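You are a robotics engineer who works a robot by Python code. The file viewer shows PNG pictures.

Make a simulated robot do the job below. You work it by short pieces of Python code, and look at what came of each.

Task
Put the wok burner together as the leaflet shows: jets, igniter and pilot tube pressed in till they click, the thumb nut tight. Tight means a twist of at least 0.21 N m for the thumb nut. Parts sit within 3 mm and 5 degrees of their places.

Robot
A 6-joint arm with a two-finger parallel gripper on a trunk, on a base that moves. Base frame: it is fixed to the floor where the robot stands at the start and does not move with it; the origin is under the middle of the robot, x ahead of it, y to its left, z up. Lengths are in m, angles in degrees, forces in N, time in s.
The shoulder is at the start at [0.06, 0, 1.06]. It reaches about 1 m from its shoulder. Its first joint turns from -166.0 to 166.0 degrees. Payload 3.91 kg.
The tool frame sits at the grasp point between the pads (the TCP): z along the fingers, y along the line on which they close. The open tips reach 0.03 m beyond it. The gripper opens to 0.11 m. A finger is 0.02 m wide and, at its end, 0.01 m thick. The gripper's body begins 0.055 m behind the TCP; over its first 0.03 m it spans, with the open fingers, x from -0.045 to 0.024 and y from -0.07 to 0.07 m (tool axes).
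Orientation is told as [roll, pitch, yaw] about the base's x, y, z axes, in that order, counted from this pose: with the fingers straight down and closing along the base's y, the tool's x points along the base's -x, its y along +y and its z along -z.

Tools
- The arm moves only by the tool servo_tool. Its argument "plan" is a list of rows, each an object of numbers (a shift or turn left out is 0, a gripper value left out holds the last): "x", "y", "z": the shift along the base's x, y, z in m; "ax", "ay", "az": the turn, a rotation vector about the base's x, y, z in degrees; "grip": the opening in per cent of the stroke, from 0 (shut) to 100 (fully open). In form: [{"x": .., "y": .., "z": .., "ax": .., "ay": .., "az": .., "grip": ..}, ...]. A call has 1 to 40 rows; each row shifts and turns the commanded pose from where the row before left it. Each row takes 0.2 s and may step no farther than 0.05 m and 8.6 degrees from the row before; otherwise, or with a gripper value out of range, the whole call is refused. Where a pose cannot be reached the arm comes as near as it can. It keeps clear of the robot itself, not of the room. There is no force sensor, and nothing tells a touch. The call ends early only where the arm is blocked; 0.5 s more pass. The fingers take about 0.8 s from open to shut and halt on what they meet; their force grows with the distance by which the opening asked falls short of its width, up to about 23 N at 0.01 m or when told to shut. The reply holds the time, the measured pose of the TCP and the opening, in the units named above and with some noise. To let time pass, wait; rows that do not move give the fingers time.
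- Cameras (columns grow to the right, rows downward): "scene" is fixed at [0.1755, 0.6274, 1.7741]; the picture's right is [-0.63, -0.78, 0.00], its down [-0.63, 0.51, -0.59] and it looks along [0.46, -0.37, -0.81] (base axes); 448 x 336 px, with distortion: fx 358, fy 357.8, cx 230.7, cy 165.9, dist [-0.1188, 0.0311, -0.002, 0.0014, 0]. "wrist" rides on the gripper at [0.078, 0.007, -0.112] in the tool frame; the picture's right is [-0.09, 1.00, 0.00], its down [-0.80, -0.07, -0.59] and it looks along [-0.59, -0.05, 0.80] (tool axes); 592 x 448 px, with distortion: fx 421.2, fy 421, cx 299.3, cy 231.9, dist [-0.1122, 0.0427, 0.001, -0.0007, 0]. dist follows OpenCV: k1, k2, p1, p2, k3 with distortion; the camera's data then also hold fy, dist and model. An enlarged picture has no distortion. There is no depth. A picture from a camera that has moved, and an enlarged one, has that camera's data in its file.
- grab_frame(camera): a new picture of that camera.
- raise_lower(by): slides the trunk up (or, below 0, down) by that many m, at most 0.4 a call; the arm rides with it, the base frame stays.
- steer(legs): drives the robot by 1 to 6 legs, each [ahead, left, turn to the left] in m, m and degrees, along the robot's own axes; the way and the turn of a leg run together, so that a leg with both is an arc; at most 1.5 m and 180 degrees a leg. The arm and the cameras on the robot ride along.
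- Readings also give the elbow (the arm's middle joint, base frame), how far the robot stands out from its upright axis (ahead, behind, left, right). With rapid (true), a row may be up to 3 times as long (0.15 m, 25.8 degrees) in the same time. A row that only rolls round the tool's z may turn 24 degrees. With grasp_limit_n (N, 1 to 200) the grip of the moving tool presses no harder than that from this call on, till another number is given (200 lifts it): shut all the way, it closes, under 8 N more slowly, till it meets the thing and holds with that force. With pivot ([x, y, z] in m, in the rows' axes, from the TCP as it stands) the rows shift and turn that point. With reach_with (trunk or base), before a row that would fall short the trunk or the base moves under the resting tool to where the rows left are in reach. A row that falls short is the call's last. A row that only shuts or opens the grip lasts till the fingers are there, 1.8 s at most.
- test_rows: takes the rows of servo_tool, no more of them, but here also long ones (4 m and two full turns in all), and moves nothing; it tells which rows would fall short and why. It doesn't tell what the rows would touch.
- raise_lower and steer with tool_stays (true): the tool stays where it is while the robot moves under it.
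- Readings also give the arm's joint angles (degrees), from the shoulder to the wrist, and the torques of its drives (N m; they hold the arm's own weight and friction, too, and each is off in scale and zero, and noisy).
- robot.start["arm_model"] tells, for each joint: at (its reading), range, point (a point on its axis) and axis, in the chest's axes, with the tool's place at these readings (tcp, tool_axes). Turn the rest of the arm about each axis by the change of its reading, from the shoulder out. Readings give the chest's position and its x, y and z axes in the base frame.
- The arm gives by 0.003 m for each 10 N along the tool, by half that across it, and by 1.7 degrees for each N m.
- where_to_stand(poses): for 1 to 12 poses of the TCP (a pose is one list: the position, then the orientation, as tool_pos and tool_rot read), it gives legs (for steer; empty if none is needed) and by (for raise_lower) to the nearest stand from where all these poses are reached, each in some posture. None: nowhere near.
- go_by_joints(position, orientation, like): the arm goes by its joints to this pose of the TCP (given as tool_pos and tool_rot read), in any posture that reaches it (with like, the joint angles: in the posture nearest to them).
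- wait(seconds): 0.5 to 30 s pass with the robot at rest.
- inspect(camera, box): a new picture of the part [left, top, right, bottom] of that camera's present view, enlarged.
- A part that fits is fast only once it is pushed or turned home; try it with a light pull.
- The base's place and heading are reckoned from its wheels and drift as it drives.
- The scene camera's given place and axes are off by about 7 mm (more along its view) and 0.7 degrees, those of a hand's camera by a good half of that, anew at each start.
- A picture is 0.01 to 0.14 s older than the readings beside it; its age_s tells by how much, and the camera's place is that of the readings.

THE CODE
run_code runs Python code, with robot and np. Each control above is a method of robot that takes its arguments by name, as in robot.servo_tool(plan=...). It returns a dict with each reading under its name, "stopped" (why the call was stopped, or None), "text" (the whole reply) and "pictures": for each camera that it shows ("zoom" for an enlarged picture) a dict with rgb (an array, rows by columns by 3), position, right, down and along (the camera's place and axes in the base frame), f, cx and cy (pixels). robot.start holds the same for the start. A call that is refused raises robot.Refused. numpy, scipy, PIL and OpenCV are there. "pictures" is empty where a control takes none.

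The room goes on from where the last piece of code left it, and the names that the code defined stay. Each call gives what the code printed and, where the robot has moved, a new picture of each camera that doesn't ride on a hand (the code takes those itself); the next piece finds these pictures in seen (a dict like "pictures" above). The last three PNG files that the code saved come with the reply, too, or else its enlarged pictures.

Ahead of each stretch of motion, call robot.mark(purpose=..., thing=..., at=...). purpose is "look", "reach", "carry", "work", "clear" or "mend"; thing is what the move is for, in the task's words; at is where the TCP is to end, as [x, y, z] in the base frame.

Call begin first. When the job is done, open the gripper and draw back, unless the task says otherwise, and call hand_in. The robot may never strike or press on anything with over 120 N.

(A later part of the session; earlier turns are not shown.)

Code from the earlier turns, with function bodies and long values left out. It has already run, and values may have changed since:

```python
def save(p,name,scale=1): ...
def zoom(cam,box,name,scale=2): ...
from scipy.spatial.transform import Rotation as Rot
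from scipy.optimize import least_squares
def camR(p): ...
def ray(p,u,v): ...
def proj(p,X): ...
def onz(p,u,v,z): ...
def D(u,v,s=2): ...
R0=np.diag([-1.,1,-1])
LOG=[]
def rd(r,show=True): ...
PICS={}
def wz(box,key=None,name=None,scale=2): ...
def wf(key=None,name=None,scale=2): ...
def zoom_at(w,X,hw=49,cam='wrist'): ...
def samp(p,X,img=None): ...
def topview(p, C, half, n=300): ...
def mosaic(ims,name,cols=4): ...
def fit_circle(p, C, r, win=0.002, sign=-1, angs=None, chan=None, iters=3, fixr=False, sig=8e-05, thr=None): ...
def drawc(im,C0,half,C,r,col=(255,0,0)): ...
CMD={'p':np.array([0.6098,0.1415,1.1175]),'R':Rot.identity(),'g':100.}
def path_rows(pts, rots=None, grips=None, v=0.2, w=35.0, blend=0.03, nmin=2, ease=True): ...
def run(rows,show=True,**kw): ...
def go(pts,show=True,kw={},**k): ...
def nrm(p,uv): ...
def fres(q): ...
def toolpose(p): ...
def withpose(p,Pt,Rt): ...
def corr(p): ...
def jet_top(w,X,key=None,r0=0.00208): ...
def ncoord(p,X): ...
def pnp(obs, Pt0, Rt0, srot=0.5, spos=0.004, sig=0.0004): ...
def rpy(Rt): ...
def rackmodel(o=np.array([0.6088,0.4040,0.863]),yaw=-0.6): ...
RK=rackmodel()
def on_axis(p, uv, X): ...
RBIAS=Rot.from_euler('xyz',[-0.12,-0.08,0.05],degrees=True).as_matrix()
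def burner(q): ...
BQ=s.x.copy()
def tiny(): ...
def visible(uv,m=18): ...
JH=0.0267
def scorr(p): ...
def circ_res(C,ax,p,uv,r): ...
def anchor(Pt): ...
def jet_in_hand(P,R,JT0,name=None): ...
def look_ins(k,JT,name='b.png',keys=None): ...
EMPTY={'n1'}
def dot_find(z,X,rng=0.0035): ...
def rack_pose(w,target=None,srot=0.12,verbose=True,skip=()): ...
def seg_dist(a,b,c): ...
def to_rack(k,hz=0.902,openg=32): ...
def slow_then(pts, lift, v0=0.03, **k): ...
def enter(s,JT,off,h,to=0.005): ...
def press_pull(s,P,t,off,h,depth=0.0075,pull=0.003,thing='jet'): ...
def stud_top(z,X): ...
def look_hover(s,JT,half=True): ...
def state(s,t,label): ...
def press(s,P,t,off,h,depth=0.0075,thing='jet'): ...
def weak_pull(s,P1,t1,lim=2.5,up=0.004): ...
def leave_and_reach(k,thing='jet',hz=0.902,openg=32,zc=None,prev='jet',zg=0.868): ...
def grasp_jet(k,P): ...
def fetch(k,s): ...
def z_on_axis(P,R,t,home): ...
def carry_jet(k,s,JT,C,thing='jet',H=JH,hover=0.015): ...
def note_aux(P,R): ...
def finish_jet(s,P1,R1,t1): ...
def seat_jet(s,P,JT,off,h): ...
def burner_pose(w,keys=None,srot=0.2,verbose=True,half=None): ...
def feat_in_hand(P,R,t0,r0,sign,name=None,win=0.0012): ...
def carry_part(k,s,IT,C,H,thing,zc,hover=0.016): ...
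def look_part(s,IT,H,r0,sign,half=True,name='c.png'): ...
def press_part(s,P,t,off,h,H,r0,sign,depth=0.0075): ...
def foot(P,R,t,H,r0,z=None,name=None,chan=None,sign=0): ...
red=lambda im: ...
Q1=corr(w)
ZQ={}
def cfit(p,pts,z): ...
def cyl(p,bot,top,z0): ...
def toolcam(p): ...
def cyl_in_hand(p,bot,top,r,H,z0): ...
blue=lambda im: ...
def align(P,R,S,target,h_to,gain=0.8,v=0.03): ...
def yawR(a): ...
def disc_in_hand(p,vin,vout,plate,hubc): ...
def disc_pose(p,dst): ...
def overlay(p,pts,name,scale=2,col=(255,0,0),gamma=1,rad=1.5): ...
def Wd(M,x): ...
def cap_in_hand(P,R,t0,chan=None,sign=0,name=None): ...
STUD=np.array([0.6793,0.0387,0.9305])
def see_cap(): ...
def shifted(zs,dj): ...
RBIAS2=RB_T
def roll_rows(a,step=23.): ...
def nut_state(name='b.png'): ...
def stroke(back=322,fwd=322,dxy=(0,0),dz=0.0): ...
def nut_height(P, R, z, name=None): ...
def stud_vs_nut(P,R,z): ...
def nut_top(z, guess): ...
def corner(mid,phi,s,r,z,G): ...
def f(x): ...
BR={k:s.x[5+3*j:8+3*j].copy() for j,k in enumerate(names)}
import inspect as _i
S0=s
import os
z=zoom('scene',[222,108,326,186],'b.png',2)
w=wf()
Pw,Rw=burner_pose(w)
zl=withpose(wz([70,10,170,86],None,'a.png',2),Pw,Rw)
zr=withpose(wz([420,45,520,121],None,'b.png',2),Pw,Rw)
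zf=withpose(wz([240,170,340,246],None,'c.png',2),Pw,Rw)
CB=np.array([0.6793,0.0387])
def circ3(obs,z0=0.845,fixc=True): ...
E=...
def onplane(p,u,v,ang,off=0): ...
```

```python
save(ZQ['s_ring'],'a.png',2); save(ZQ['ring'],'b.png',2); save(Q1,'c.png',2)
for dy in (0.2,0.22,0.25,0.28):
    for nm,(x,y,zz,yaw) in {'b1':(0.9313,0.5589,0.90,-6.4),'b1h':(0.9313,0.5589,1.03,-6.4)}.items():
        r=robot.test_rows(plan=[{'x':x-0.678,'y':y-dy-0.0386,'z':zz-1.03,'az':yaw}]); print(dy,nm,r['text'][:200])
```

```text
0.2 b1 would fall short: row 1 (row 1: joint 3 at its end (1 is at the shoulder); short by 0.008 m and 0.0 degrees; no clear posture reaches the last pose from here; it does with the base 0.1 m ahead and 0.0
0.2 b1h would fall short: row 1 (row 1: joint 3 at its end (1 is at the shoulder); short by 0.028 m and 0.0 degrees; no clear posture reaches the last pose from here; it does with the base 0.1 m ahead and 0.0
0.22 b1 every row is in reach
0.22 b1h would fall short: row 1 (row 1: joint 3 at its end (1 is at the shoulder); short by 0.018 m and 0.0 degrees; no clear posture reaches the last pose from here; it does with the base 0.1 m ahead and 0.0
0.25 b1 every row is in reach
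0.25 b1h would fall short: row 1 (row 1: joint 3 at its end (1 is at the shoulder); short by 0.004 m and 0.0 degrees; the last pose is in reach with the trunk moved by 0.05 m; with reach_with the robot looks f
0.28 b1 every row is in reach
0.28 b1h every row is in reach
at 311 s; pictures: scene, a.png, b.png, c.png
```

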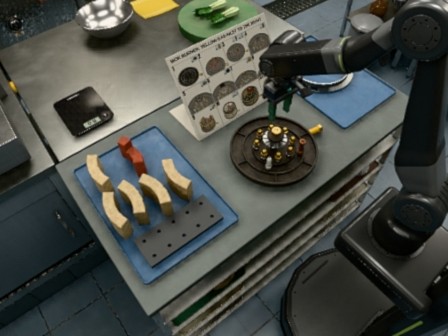

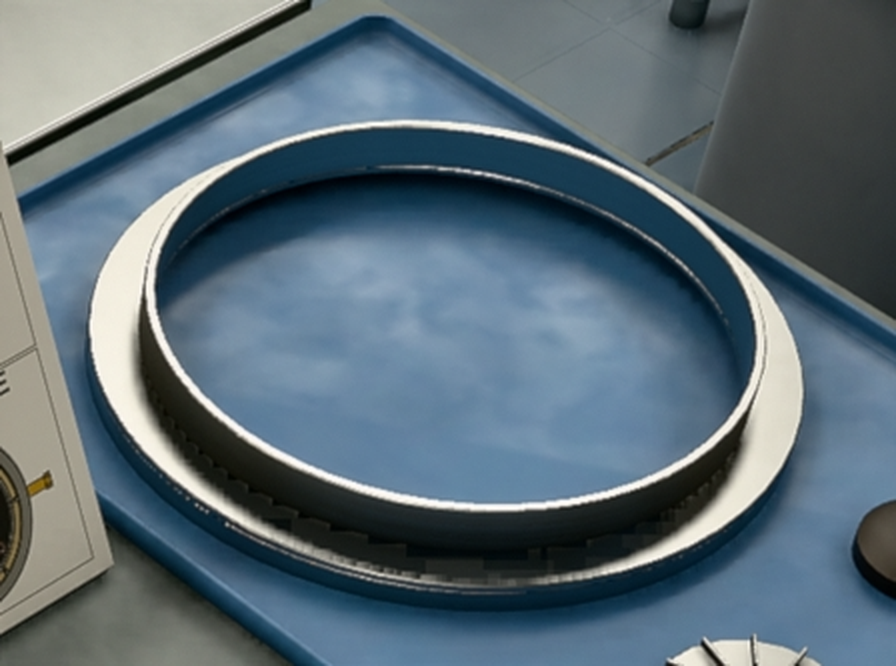

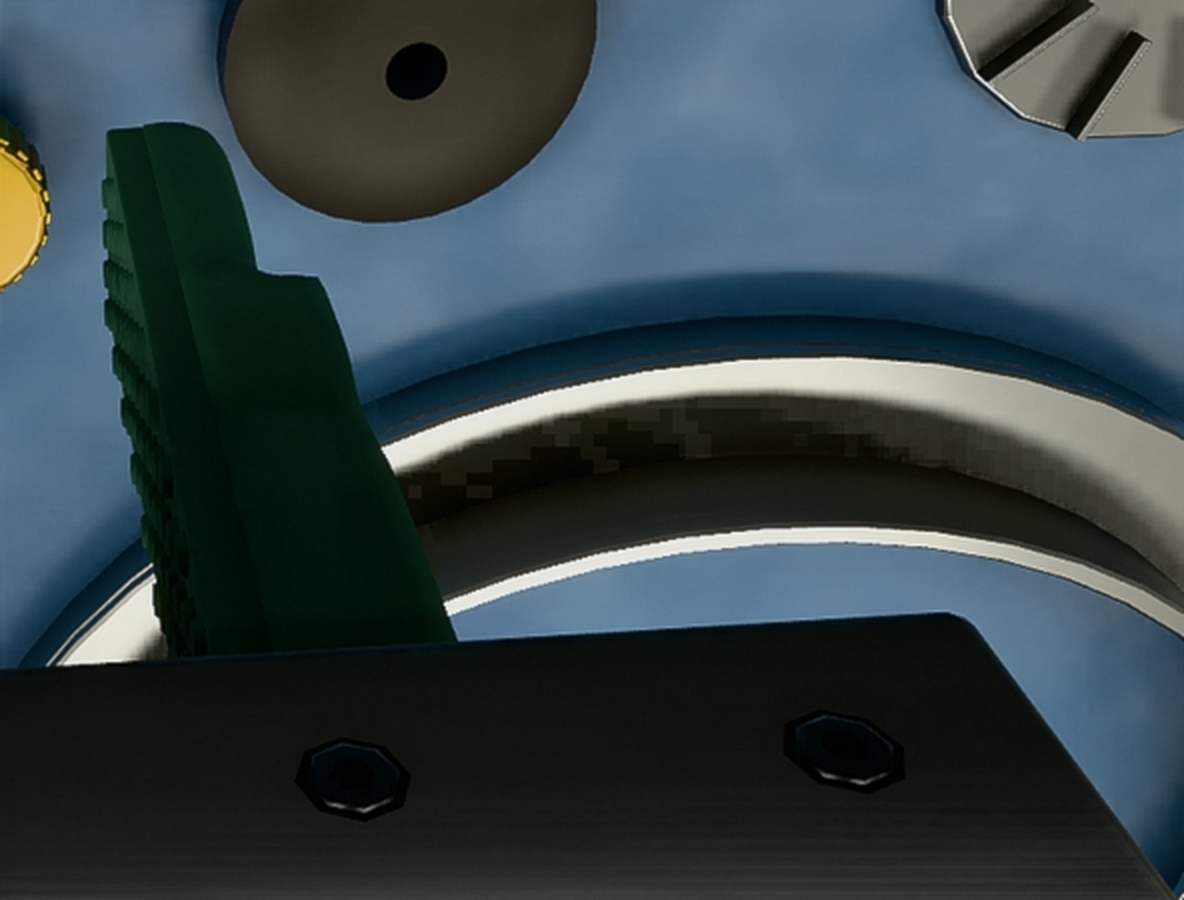

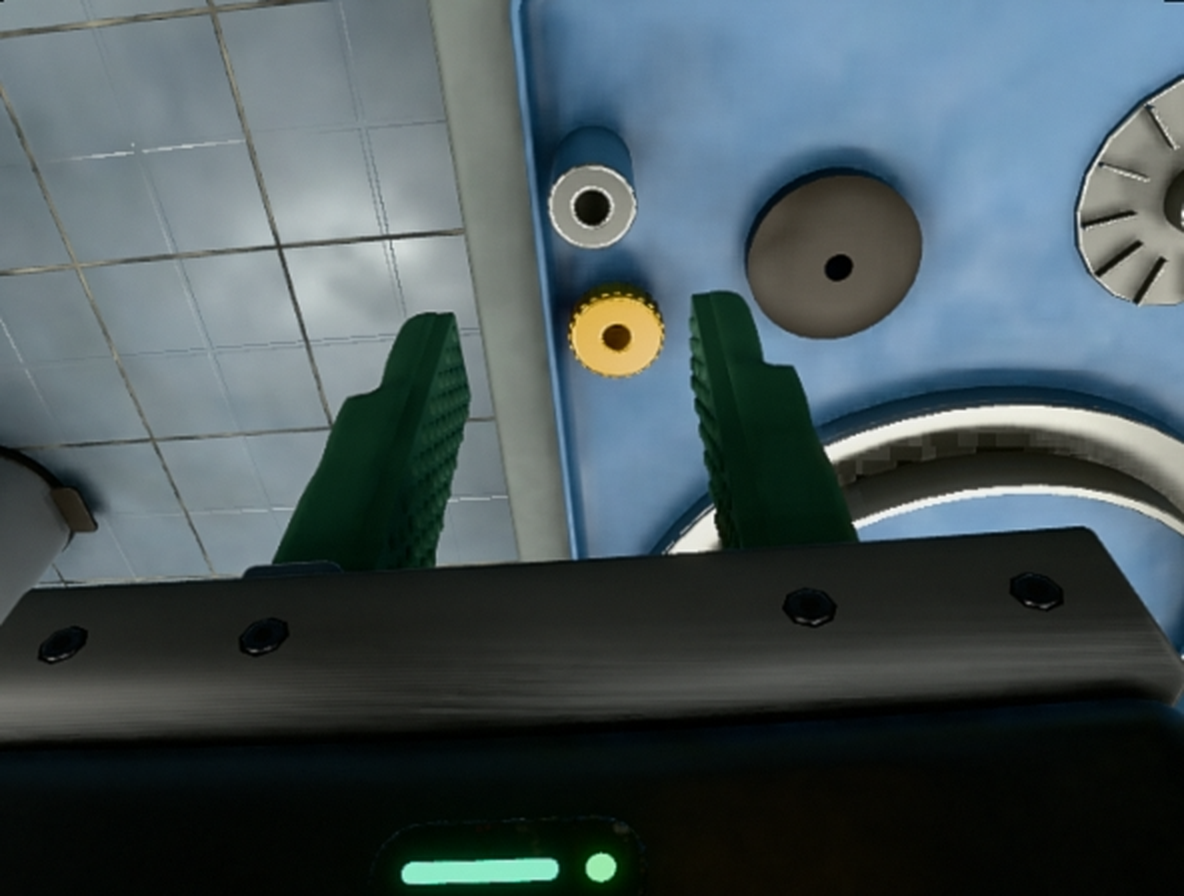

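```python
robot.mark(purpose='reach',thing='red brick',at=[0.93,0.419,0.875])
print(LOG[-1])
r=robot.steer(legs=[[0,0.28,0]]); print(r['text']); rd(r)
w=wf('st1','a.png',2)
```

```text
{'stopped': None, 'text': "clock: 310.6\ntool_pos: [0.6785, 0.0395, 1.0313]\ntool_rot: [-0.2, 0.1, -0.2]\nopening: 0.0482\njoint angles: [-13.0, 29.4, 0.0, 90.4, -0.1, 60.3, 13.2]\njoint torques: [0.46, -17.53, 0.73, -8.67, -0.83, 0.05, -0.08]\nelbow: [0.3818, 0.0383, 1.4586]\njoints allow a turn about the tool's z of: [160.0, -180.0]\ntrunk travel left (down, up): [-0.475, 0.065]\nrobot x, y, heading: [0.1552, -0.0023, 0.0]\nstands out: [0.564, 0.28, 0.28, 0.28]\nchest position: [0.1599, 0.0006, 1.0608]\nchest axes: [[1.0, 0.0008, -0.0009], [-0.0008, 1.0, -0.0002], [0.0009, 0.0002, 1.0]]", 'clock': 310.6, 'tool_pos': [0.6785, 0.0395, 1.0313], 'tool_rot': [-0.2, 0.1, -0.2], 'opening': 0.0482, 'joint angles': [-13.0, 29.4, 0.0, 90.4, -0.1, 60.3, 13.2], 'joint torques': [0.46, -17.53, 0.73, -8.67, -0.83, 0.05, -0.08], 'elbow': [0.3818, 0.0383, 1.4586], "joints allow a turn about the tool's z of": [160.0, -180.0], 'trunk travel left (down, up)': [-0.475, 0.065], 'robot x, y, heading': [0.1552, -0.0023, 0.0], 'stands out': [0.564, 0.28, 0.28, 0.28], 'chest position': [0.1599, 0.0006, 1.0608], 'chest axes': [[1.0, 0.0008, -0.0009], [-0.0008, 1.0, -0.0002], [0.0009, 0.0002, 1.0]], 'cmd': array([0.6777, 0.0388, 1.03  ]), 'cmdR': array([0., 0., 0.])}
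clock: 312.8
tool_pos: [0.6796, 0.321, 1.0304]
tool_rot: [-0.2, 0.1, -0.1]
opening: 0.0482
joint angles: [-13.0, 29.4, 0.0, 90.4, -0.1, 60.3, 13.2]
joint torques: [0.92, -17.41, 0.69, -8.59, -0.82, -0.03, -0.13]
elbow: [0.3858, 0.3173, 1.4587]
trunk travel left (down, up): [-0.475, 0.065]
robot x, y, heading: [0.1611, 0.2797, 0.3]
stands out: [0.564, 0.28, 0.28, 0.28]
chest position: [0.1628, 0.282, 1.0594]
chest axes: [[1.0, 0.0027, -0.001], [-0.0027, 1.0, -0.0004], [0.001, 0.0004, 1.0]]
t 312.8 pos [0.6796, 0.321, 1.0304] rot [-0.2, 0.1, -0.1] open 0.0482 tq [0.92, -17.41, 0.69, -8.59, -0.82, -0.03, -0.13] chest [0.1628, 0.282, 1.0594] stopped None
at 313 s; pictures: scene, a.png
```

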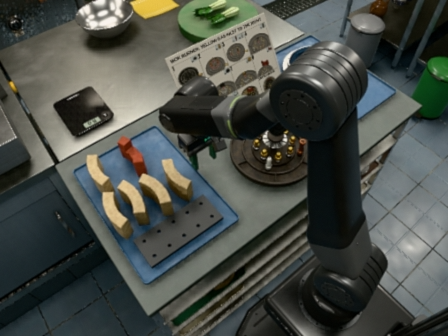

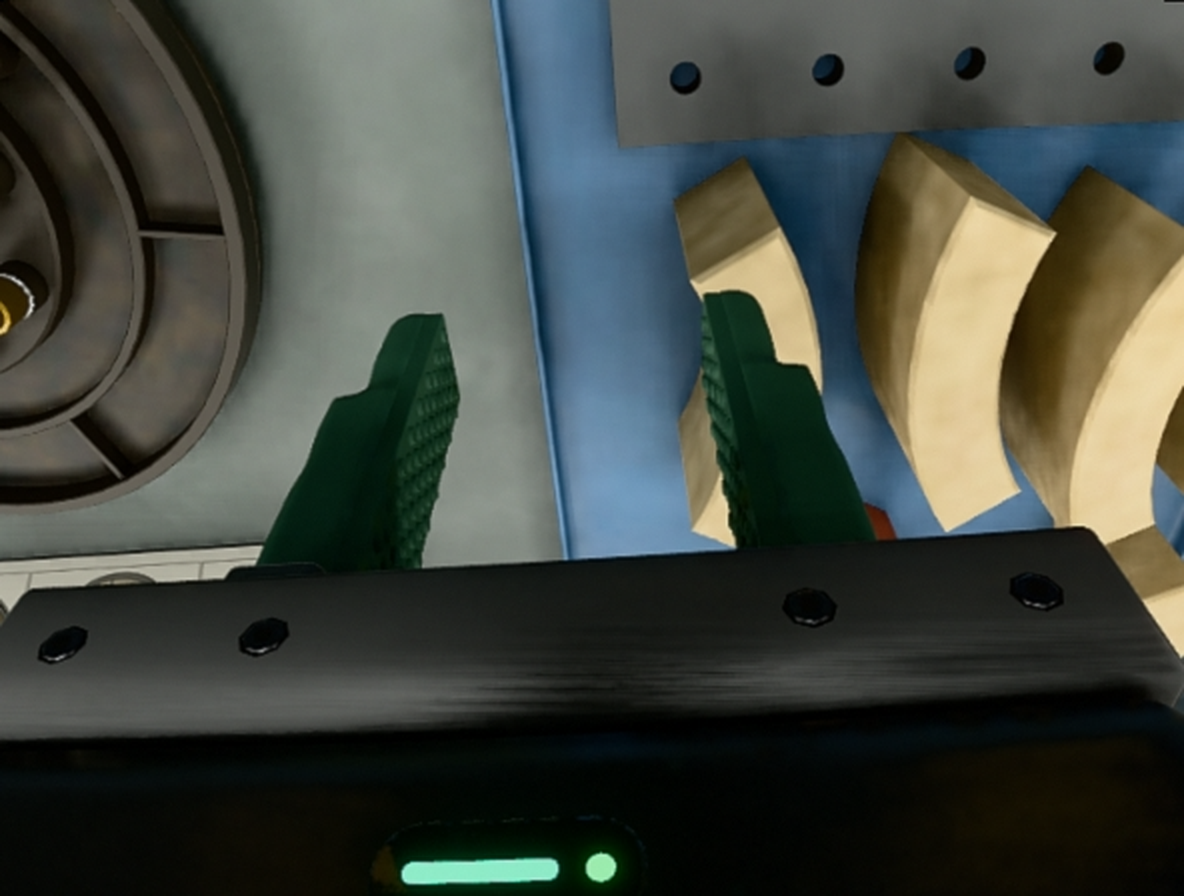

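```python
CMD['p']=CMD['p']+[0.001,0.2815,0]
w=wf(); wc=corr(w); print(wc['Pt'], rpy(wc['Rt']))
print({k:np.round(v,4) for k,v in RK.items()}, EMPTY, JH)
obs=[]
for k in RK:
    X=RK[k]-[0,0,JH]; uv=proj(wc,X)[0]
    if 14<uv[0]<578 and 14<uv[1]<200:
        z=corr(zoom_at(wc,X)); C,r_,e,n=fit_circle(z,X,0.0055,0.004,sign=1,iters=6,sig=0.00015); print(k,np.round((C-X)*1e3,2),r_,n); obs.append((X,ncoord(z,C)))
OBS1=obs
za=wz([50,85,150,161],None,'a.png',2); zb=wz([0,180,100,256],None,'b.png',2); zc=wz([420,55,540,146],None,'c.png',2)
```

```text
[0.6782 0.3206 1.0317] [-0.2541  0.2104 -0.1029]
{'n1': array([0.6088, 0.404 , 0.863 ]), 'f1': array([0.6638, 0.4034, 0.863 ]), 'n2': array([0.6093, 0.454 , 0.863 ]), 'f2': array([0.6643, 0.4534, 0.863 ]), 'n3': array([0.6098, 0.504 , 0.863 ]), 'f3': array([0.6648, 0.5034, 0.863 ]), 'n4': array([0.6104, 0.554 , 0.863 ]), 'f4': array([0.6654, 0.5534, 0.863 ]), 'ign': array([0.6083, 0.354 , 0.863 ]), 'pil': array([0.6633, 0.3534, 0.863 ])} {'n1', 'n2', 'n3', 'ign', 'f4', 'f2', 'f1', 'pil', 'f3', 'n4'} 0.0267
f1 [-0.43  1.72  0.  ] 0.005522918328198726 90
f2 [-0.49  1.67  0.  ] 0.005557159662851543 90
f3 [-0.49  1.55  0.  ] 0.005517301716719799 90
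pil [-0.41  1.76  0.  ] 0.005535237480948471 90
at 313 s; pictures: a.png, b.png, c.png
```

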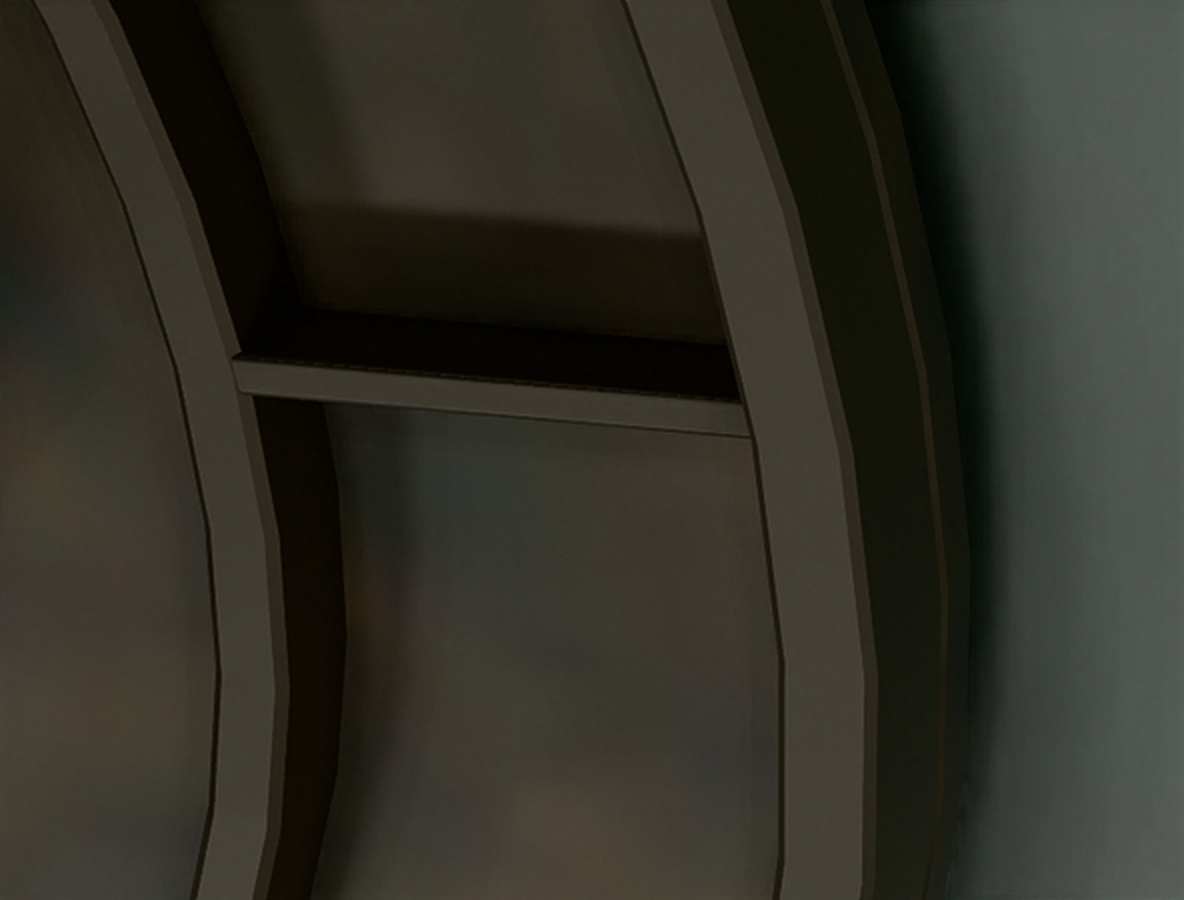

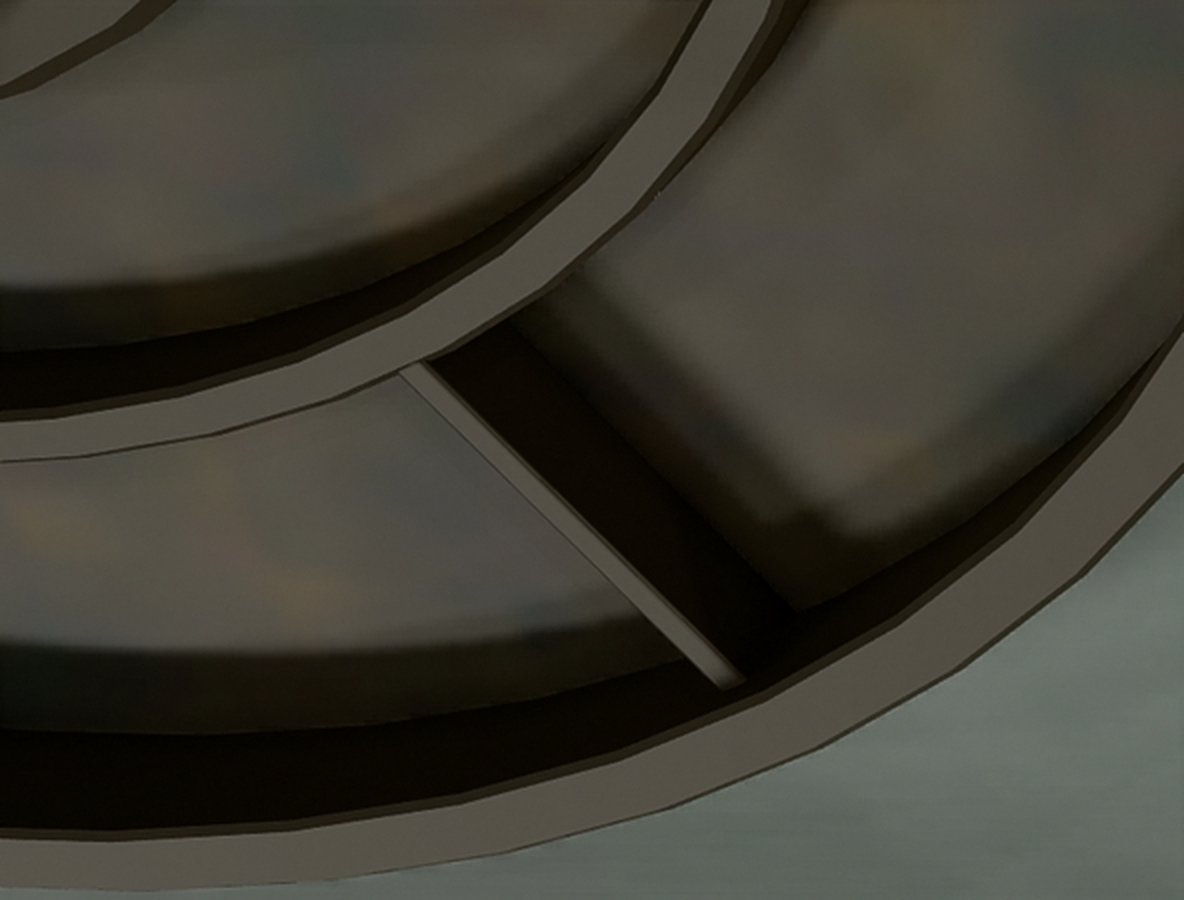

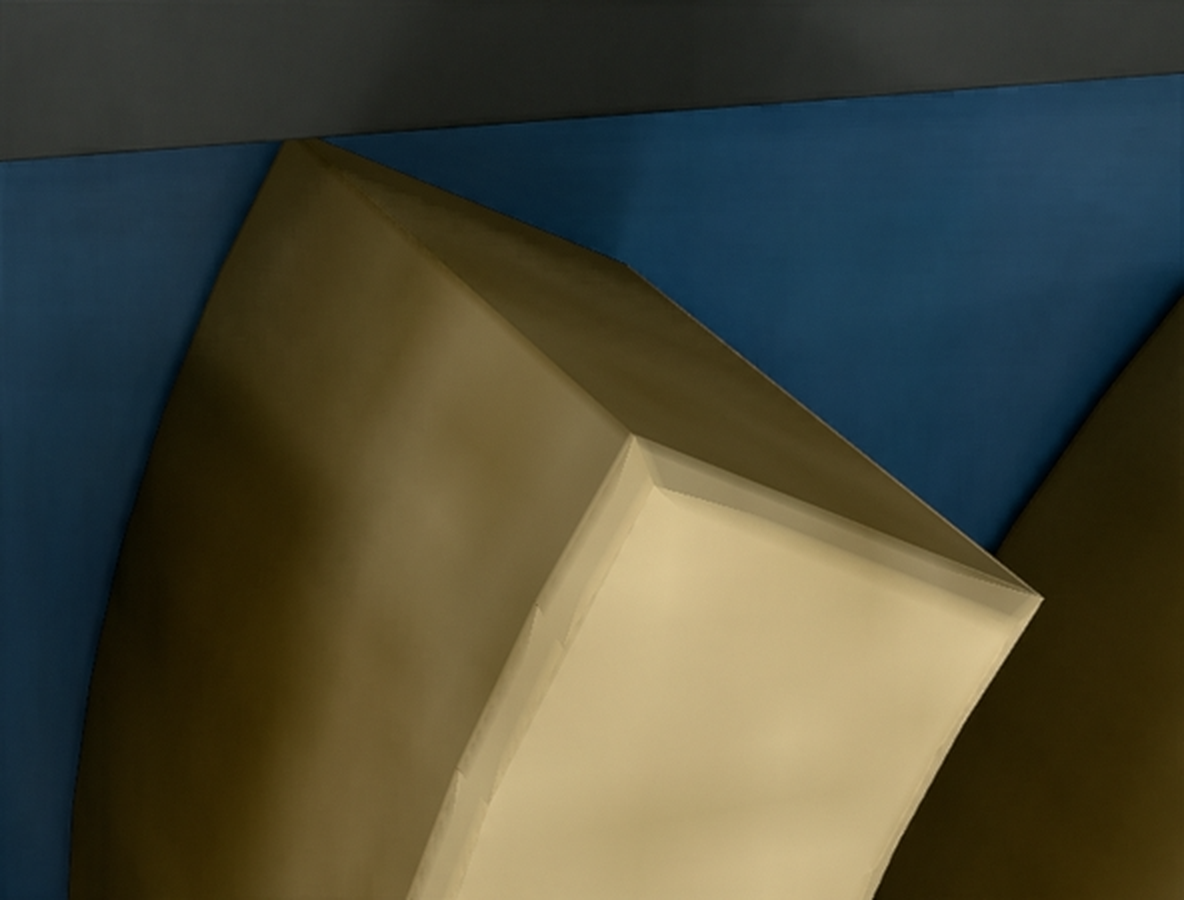

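```python
def pol(r,a,z): return np.array([CB[0]+r*np.cos(np.radians(a)),CB[1]+r*np.sin(np.radians(a)),z])
def nc(p,u,v): return np.array([(D(u,v)[0]-p['cx'])/p['f'],(D(u,v)[1]-p['cy'])/p['f']])
def nc2(p,u,v):
    o,d=ray(p,*D(u,v)); c=camR(p)@d; return c[:2]/c[2]
obs=OBS1+[(pol(0.1052,79.95,0.844),nc2(za,236,375)),(pol(0.1052,19.95,0.844),nc2(zb,410,366)),(pol(0.1405,19.95,0.844),nc2(zb,735,686))]
P1,R1,res=pnp(obs,wc['Pt'],wc['Rt'],srot=0.4,spos=0.004); print(P1,rpy(R1),np.round(res*1e3,1))
W1=withpose(w,P1,R1); zc=withpose(zc,P1,R1)
zd=withpose(wz([430,195,530,271],None,'a.png',2),P1,R1)
ze=withpose(wz([325,72,425,148],None,'b.png',2),P1,R1)
zg=withpose(wz([492,70,592,146],None,'c.png',2),P1,R1)
```

```text
[0.6789 0.3184 1.0315] [-0.1241  0.2762 -0.0947] [ 0.  -0.1 -0.   0.1  0.1  0.  -0.  -0.1  0.2  0.6  0.1  0.  -0.9 -0.3]
at 313 s; pictures: a.png, b.png, c.png
```

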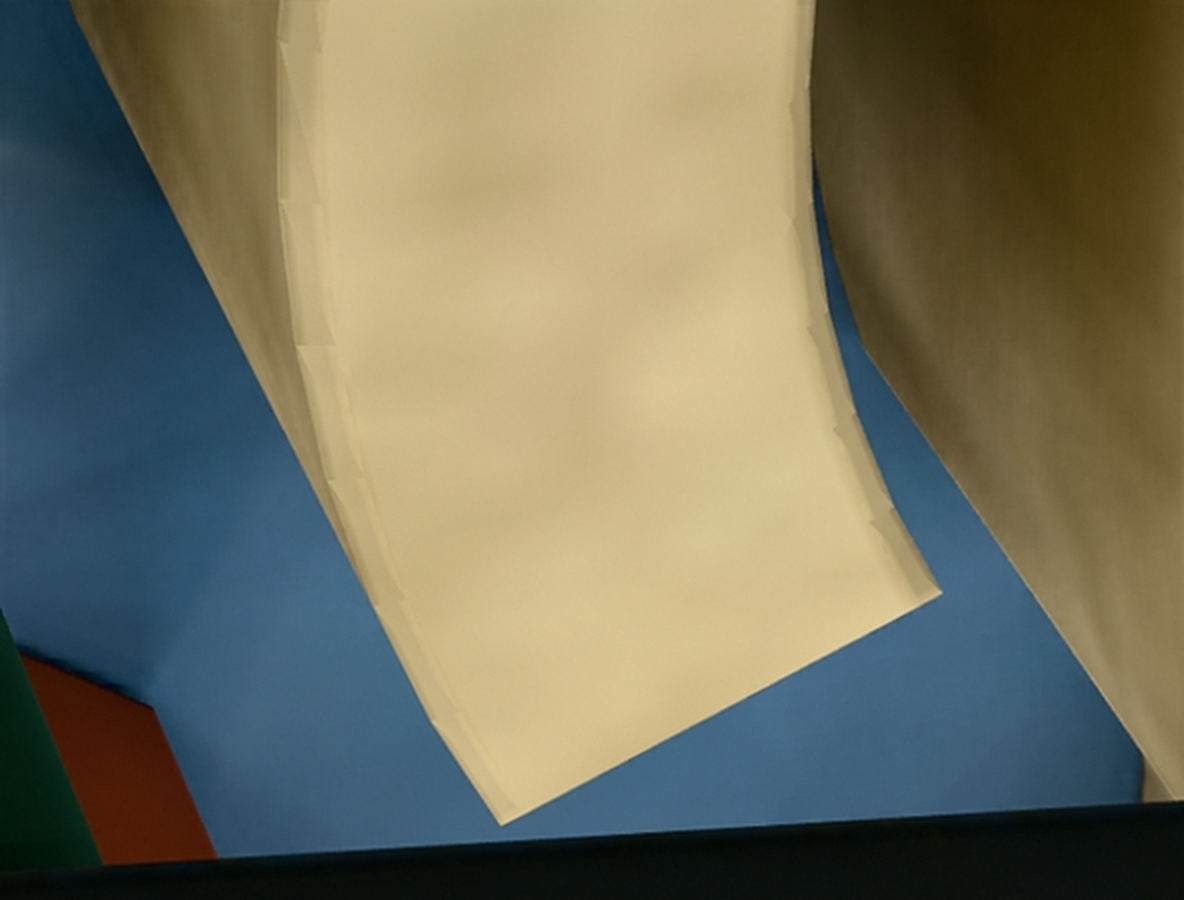

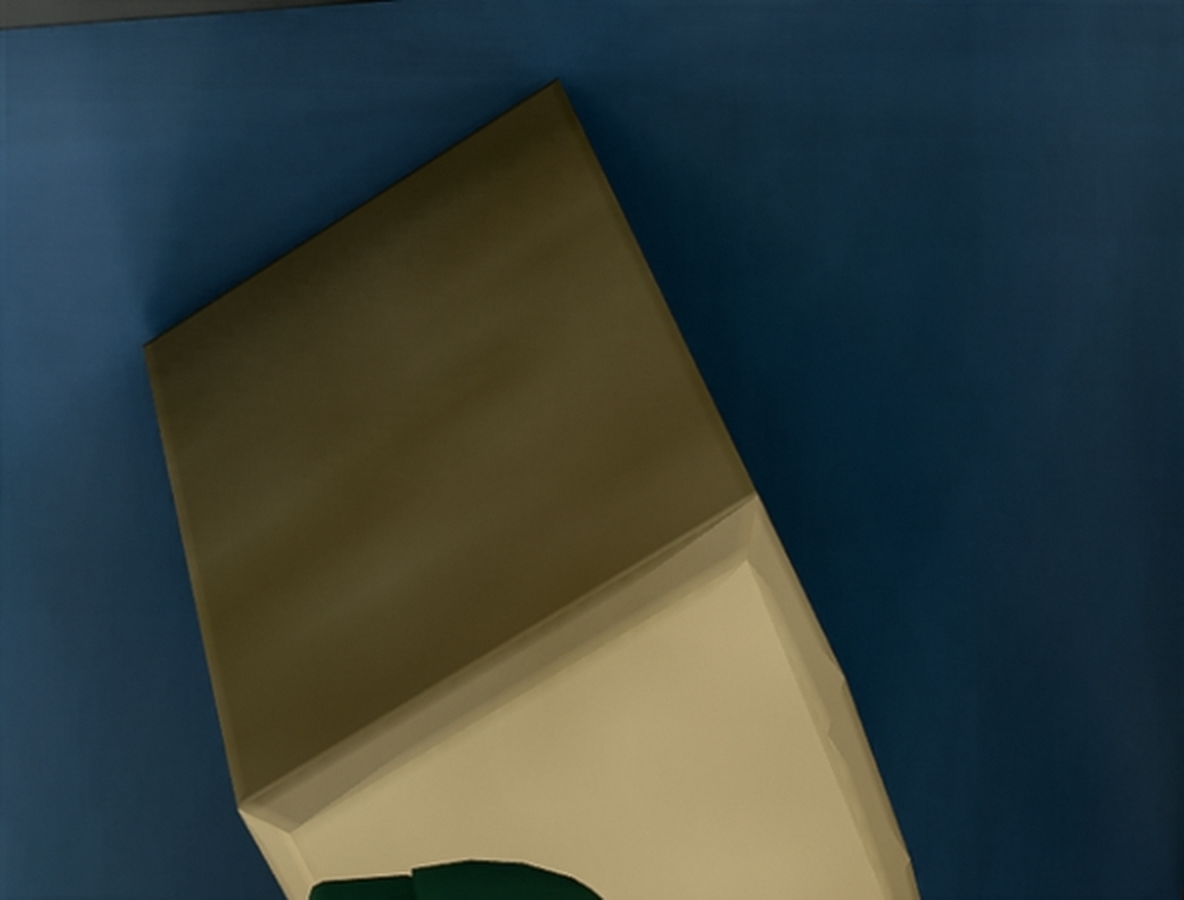

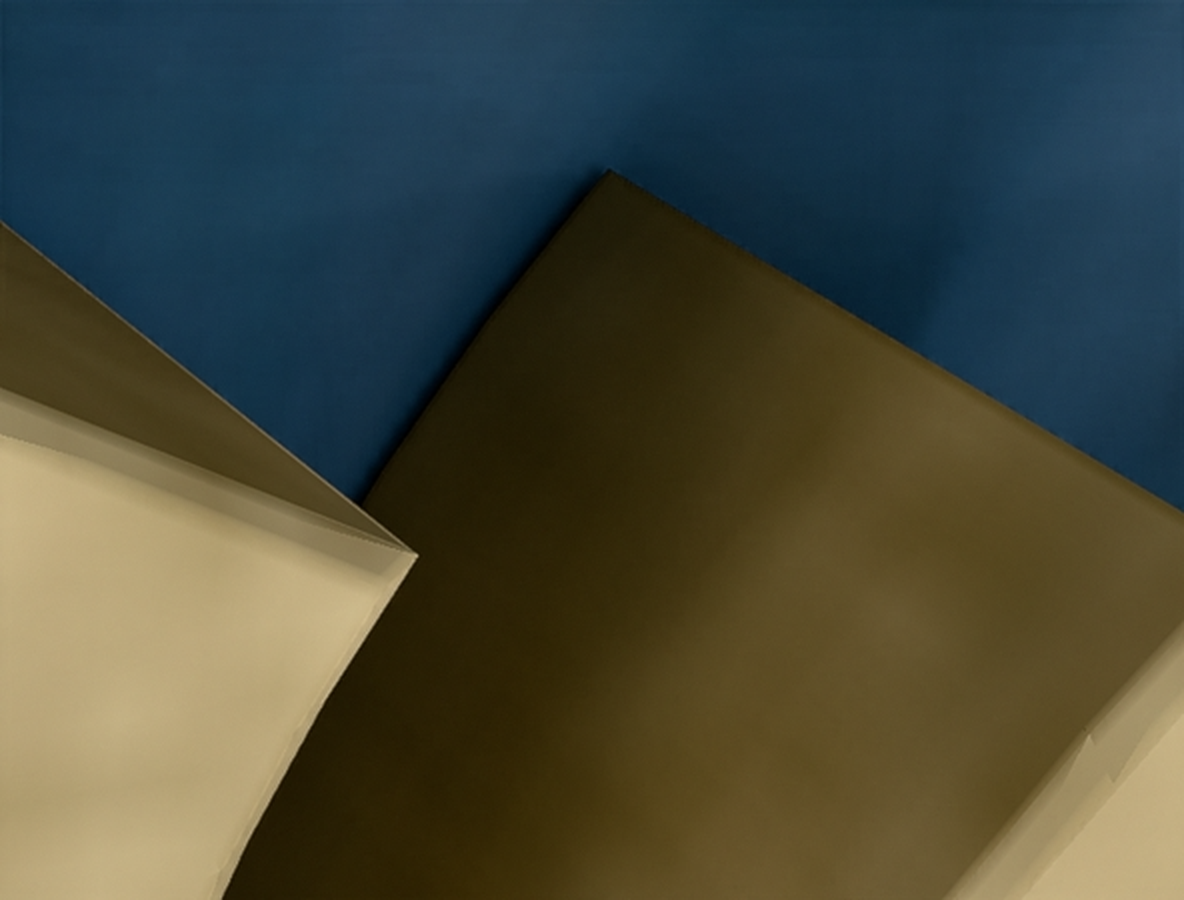

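```python
ZT=0.8232
for ztray in (0.8225,0.8235):
    # b5 near end: bottom corners give xy, top corners give height
    a=onz(ze,*D(145,346),ztray); b=onz(ze,*D(558,79),ztray); print('b5 bottom',a,b,np.linalg.norm(a-b), on_axis(ze,D(239,809),a), on_axis(ze,D(756,494),b))
    c=onz(zc,*D(627,264),ztray); print('b4',c,on_axis(zc,D(1044,599),c))
for zt in (0.897,0.8985,0.90):
    O=np.array([onz(p,*D(u,v),zt)[:2] for p,u,v in [(zc,633,436),(zc,538,604),(zc,459,771),(zd,282,42),(zd,281,202),(zd,297,346),(zd,328,481),(zd,374,606),(zd,432,720),(zd,501,826)]])
    I=np.array([onz(p,*D(u,v),zt)[:2] for p,u,v in [(zc,1044,599),(zd,809,88),(zd,813,203),(zd,828,313),(zd,856,414),(zd,893,508),(zd,942,593)]])
    s=least_squares(lambda q:np.r_[np.linalg.norm(O-q[:2],axis=1)-q[2],np.linalg.norm(I-q[:2],axis=1)-q[3]],[0.75,0.56,0.139,0.107],x_scale=1e-3)
    q=s.x; ang=lambda X:np.degrees(np.arctan2(*(X-q[:2]).T[::-1]))
    print(zt,q,np.round(np.abs(s.fun).max()*1e3,2),np.round(ang(O),2),np.round(ang(I),2),'chords',np.linalg.norm(O[0]-O[-1]),np.linalg.norm(I[0]-I[-1]),'ends',np.linalg.norm(O[0]-I[0]),np.linalg.norm(O[-1]-I[-1]))
```

```text
b5 bottom [0.7116 0.3483 0.8225] [0.696  0.3762 0.8225] 0.03201826679373659 [0.7116 0.3483 0.9001] [0.696  0.3762 0.8998]
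b4 [0.703  0.4639 0.8225] [0.7033 0.4637 0.8996]
b5 bottom [0.7113 0.3482 0.8235] [0.6957 0.3761 0.8235] 0.03191975556983107 [0.7113 0.3483 0.9008] [0.6958 0.376  0.9005]
b4 [0.7027 0.4635 0.8235] [0.7029 0.4633 0.9004]
0.897 [0.7478 0.5645 0.1408 0.1086] 0.13 [-113.8  -109.   -104.08  -84.55  -79.61  -74.84  -70.04  -65.21  -60.4   -55.53] [-113.61  -79.69  -74.94  -70.12  -65.34  -60.57  -55.83] chords 0.13713402616976847 0.10484105423598987 ends 0.03243766555392864 0.03225712354303714
0.8985 [0.7469 0.5631 0.14   0.1079] 0.13 [-113.8  -109.   -104.08  -84.55  -79.61  -74.84  -70.04  -65.21  -60.4   -55.53] [-113.61  -79.69  -74.94  -70.12  -65.34  -60.57  -55.83] chords 0.1363129348437001 0.10421331739595524 ends 0.03224344471342577 0.032063983699594345
0.9 [0.746  0.5617 0.1391 0.1073] 0.13 [-113.8  -109.   -104.08  -84.55  -79.61  -74.84  -70.04  -65.21  -60.4   -55.53] [-113.61  -79.69  -74.94  -70.12  -65.34  -60.57  -55.83] chords 0.13549184351763174 0.10358558055592061 ends 0.03204922387292287 0.03187084385615166
at 313 s; pictures: none, as the robot has not moved
```

```python
RI,RO,RM,HB,HC=0.107,0.139,0.123,0.080,0.077
AO,AI=29.14,28.89
def bl(r,a,z): return np.array([r*np.cos(np.radians(a))-RM,r*np.sin(np.radians(a)),z])   # brick frame: x outward, y ccw tangent
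def bw(B,L):
    L=np.atleast_2d(L); return Rot.from_euler('z',B[2],degrees=True).apply(L)+[B[0],B[1],B[3] if len(B)>3 else 0.823]
def outline(red=False,n=13):
    P=[]
    for z in (0,HC):
        P+=[bl(RO,a,z) for a in np.linspace(-AO,AO,n)]+[bl(RI,a,z) for a in np.linspace(-AI,AI,n)]
    return np.array(P)
# b4, b5 from the wrist picture
def fitb(obs,B0,fz=True):
    def f(q):
        B=[q[0],q[1],q[2]*1e3,0.823+q[3]]; return np.r_[np.concatenate([(proj(p,bw(B,L))[0]-D(u,v))/p['f']*1e3 for p,u,v,L in obs]),q[3]*(3e3 if fz else 1)]
    s=least_squares(f,[B0[0],B0[1],B0[2]*1e-3,0],x_scale=1e-3); q=s.x
    return np.array([q[0],q[1],q[2]*1e3,0.823+q[3]]),np.round(s.fun,1)
B4,e=fitb([(zc,633,436,bl(RO,-AO,HC)),(zc,1044,599,bl(RI,-AI,HC)),(zc,627,264,bl(RI,-AI,0)),(zd,501,826,bl(RO,AO,HC)),(zd,942,593,bl(RI,AI,HC))],BR['b4']); print(B4,e,BR['b4'])
B5,e=fitb([(ze,145,346,bl(RI,AI,0)),(ze,558,79,bl(RO,AO,0)),(ze,756,494,bl(RO,AO,HC)),(ze,239,809,bl(RI,AI,HC))],BR['b5']); print(B5,e,BR['b5'])
zs=scorr(zoom('scene',[100,126,168,177],'a.png',2))
overlay(zs,np.r_[bw(BR['red'],outline()),bw(B4,outline()),bw(B5,outline())],'a.png',2,col=(0,255,0))
sc=scorr(S0)
A=onz(sc,*D(399,281),0.821); Bq=onz(sc,*D(540,202),0.821); u=(Bq-A)/np.linalg.norm(Bq-A)
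o,d=ray(sc,*D(331,117)); T=o+d*((A-o)@u)/(d@u); print('leaflet',A,Bq,T)
```

```text
[  0.7573   0.439  -84.7051   0.8231] [ 0.4 -0.4 -0.   0.1 -0.8  1.  -0.2 -0.3  0.4 -0.4  0.3] [  0.7581   0.4377 -84.325 ]
[ 0.7636  0.377  89.3677  0.823 ] [ 0.   0.4  0.   0.1  0.1 -0.2 -0.2 -0.2  0. ] [ 0.7644  0.3768 89.2155]
leaflet [0.8795 0.2021 0.821 ] [ 0.8696 -0.1243  0.821 ] [1.0414 0.1972 1.0719]
at 313 s; pictures: a.png
```

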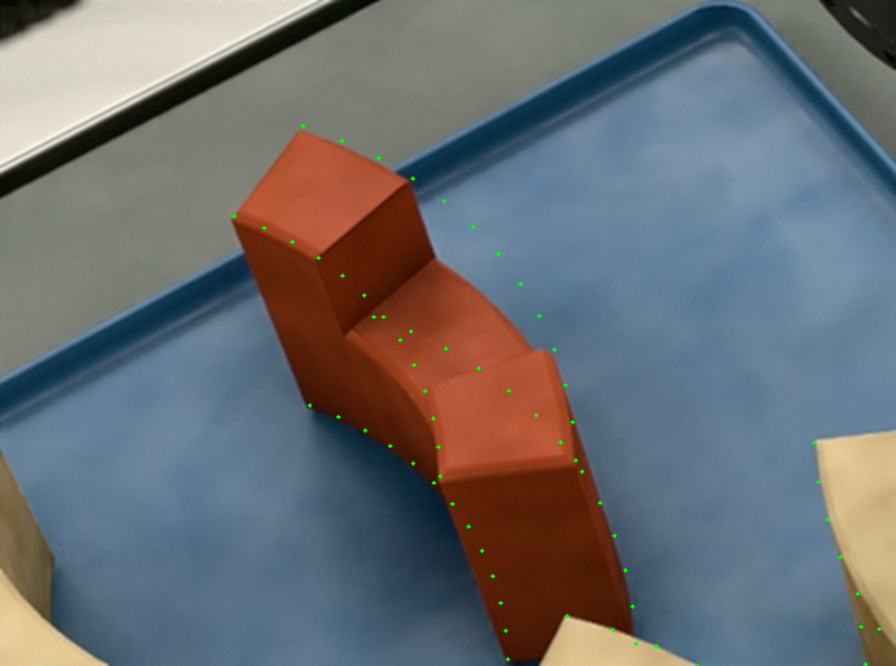

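```python
anchor(P1)
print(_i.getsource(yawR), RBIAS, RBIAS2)
robot.mark(purpose='reach',thing='red brick',at=[0.930,0.420,0.875])
r=go([[0.925,0.418,0.985],[0.9298,0.4198,0.932]],rots=[yawR(-0.6),None],v=0.2,blend=0.04)
w=wf('h_red','a.png',2); wc=corr(w); print(wc['Pt'],rpy(wc['Rt']))
```

```text
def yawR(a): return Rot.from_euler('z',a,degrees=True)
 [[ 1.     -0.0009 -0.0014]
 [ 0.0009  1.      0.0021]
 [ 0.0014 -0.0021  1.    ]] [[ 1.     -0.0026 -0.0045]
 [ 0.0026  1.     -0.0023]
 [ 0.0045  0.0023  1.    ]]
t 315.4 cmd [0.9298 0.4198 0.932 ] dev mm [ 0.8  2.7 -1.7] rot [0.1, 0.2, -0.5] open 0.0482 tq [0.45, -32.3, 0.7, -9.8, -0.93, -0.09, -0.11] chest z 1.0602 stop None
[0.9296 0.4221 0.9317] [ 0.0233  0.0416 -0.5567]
at 315 s; pictures: scene, a.png
```

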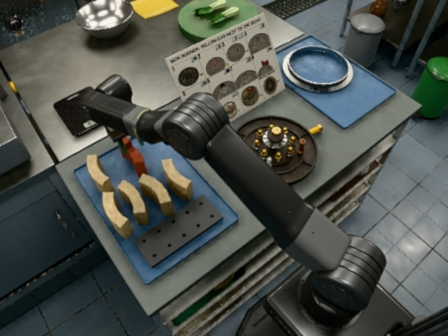

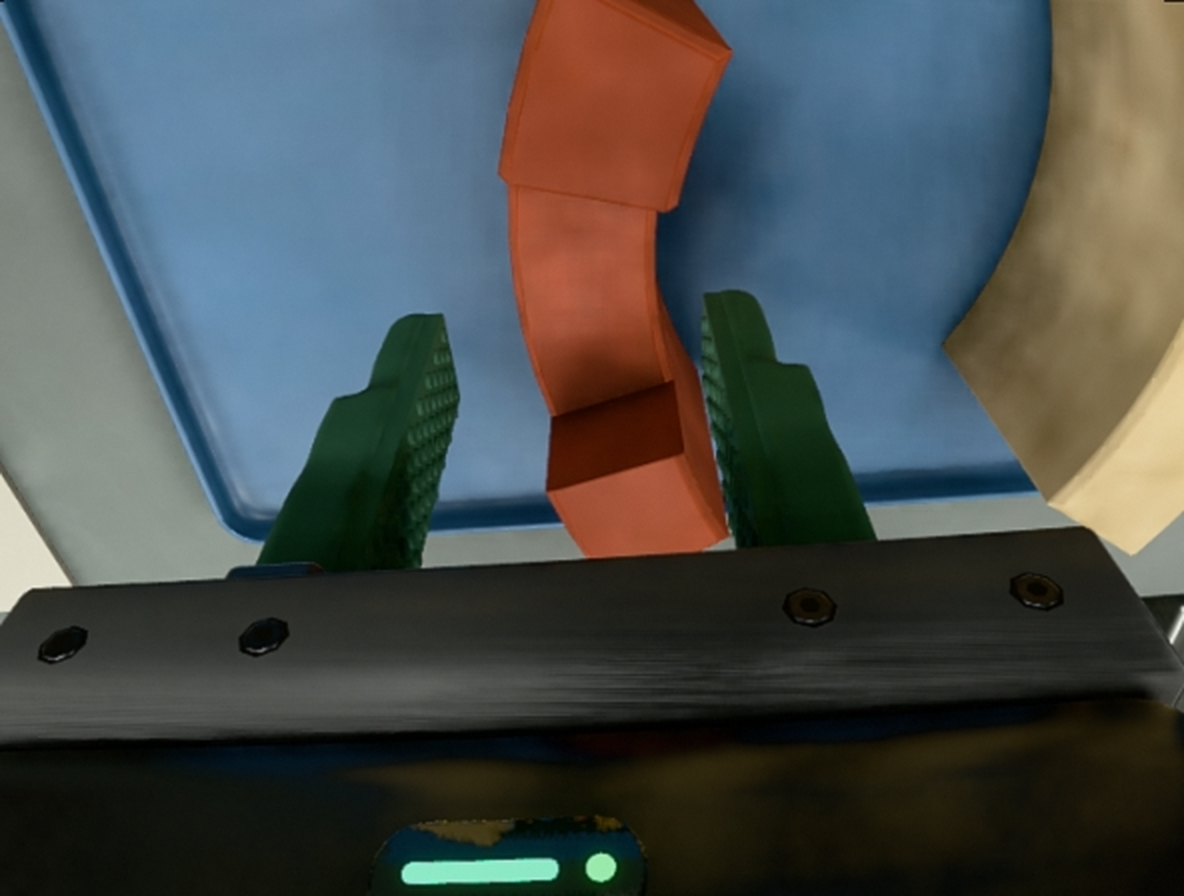

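```python
Ph=CMD['p'].copy(); Rh=CMD['R'].as_matrix()@R0
za=withpose(wz([235,0,385,114],None,'a.png',2),Ph,Rh)
zb=withpose(wz([260,185,380,276],None,'b.png',2),Ph,Rh)
zc=withpose(wz([460,160,592,285],None,'c.png',2),Ph,Rh)
```

```text
at 315 s; pictures: a.png, b.png, c.png
```

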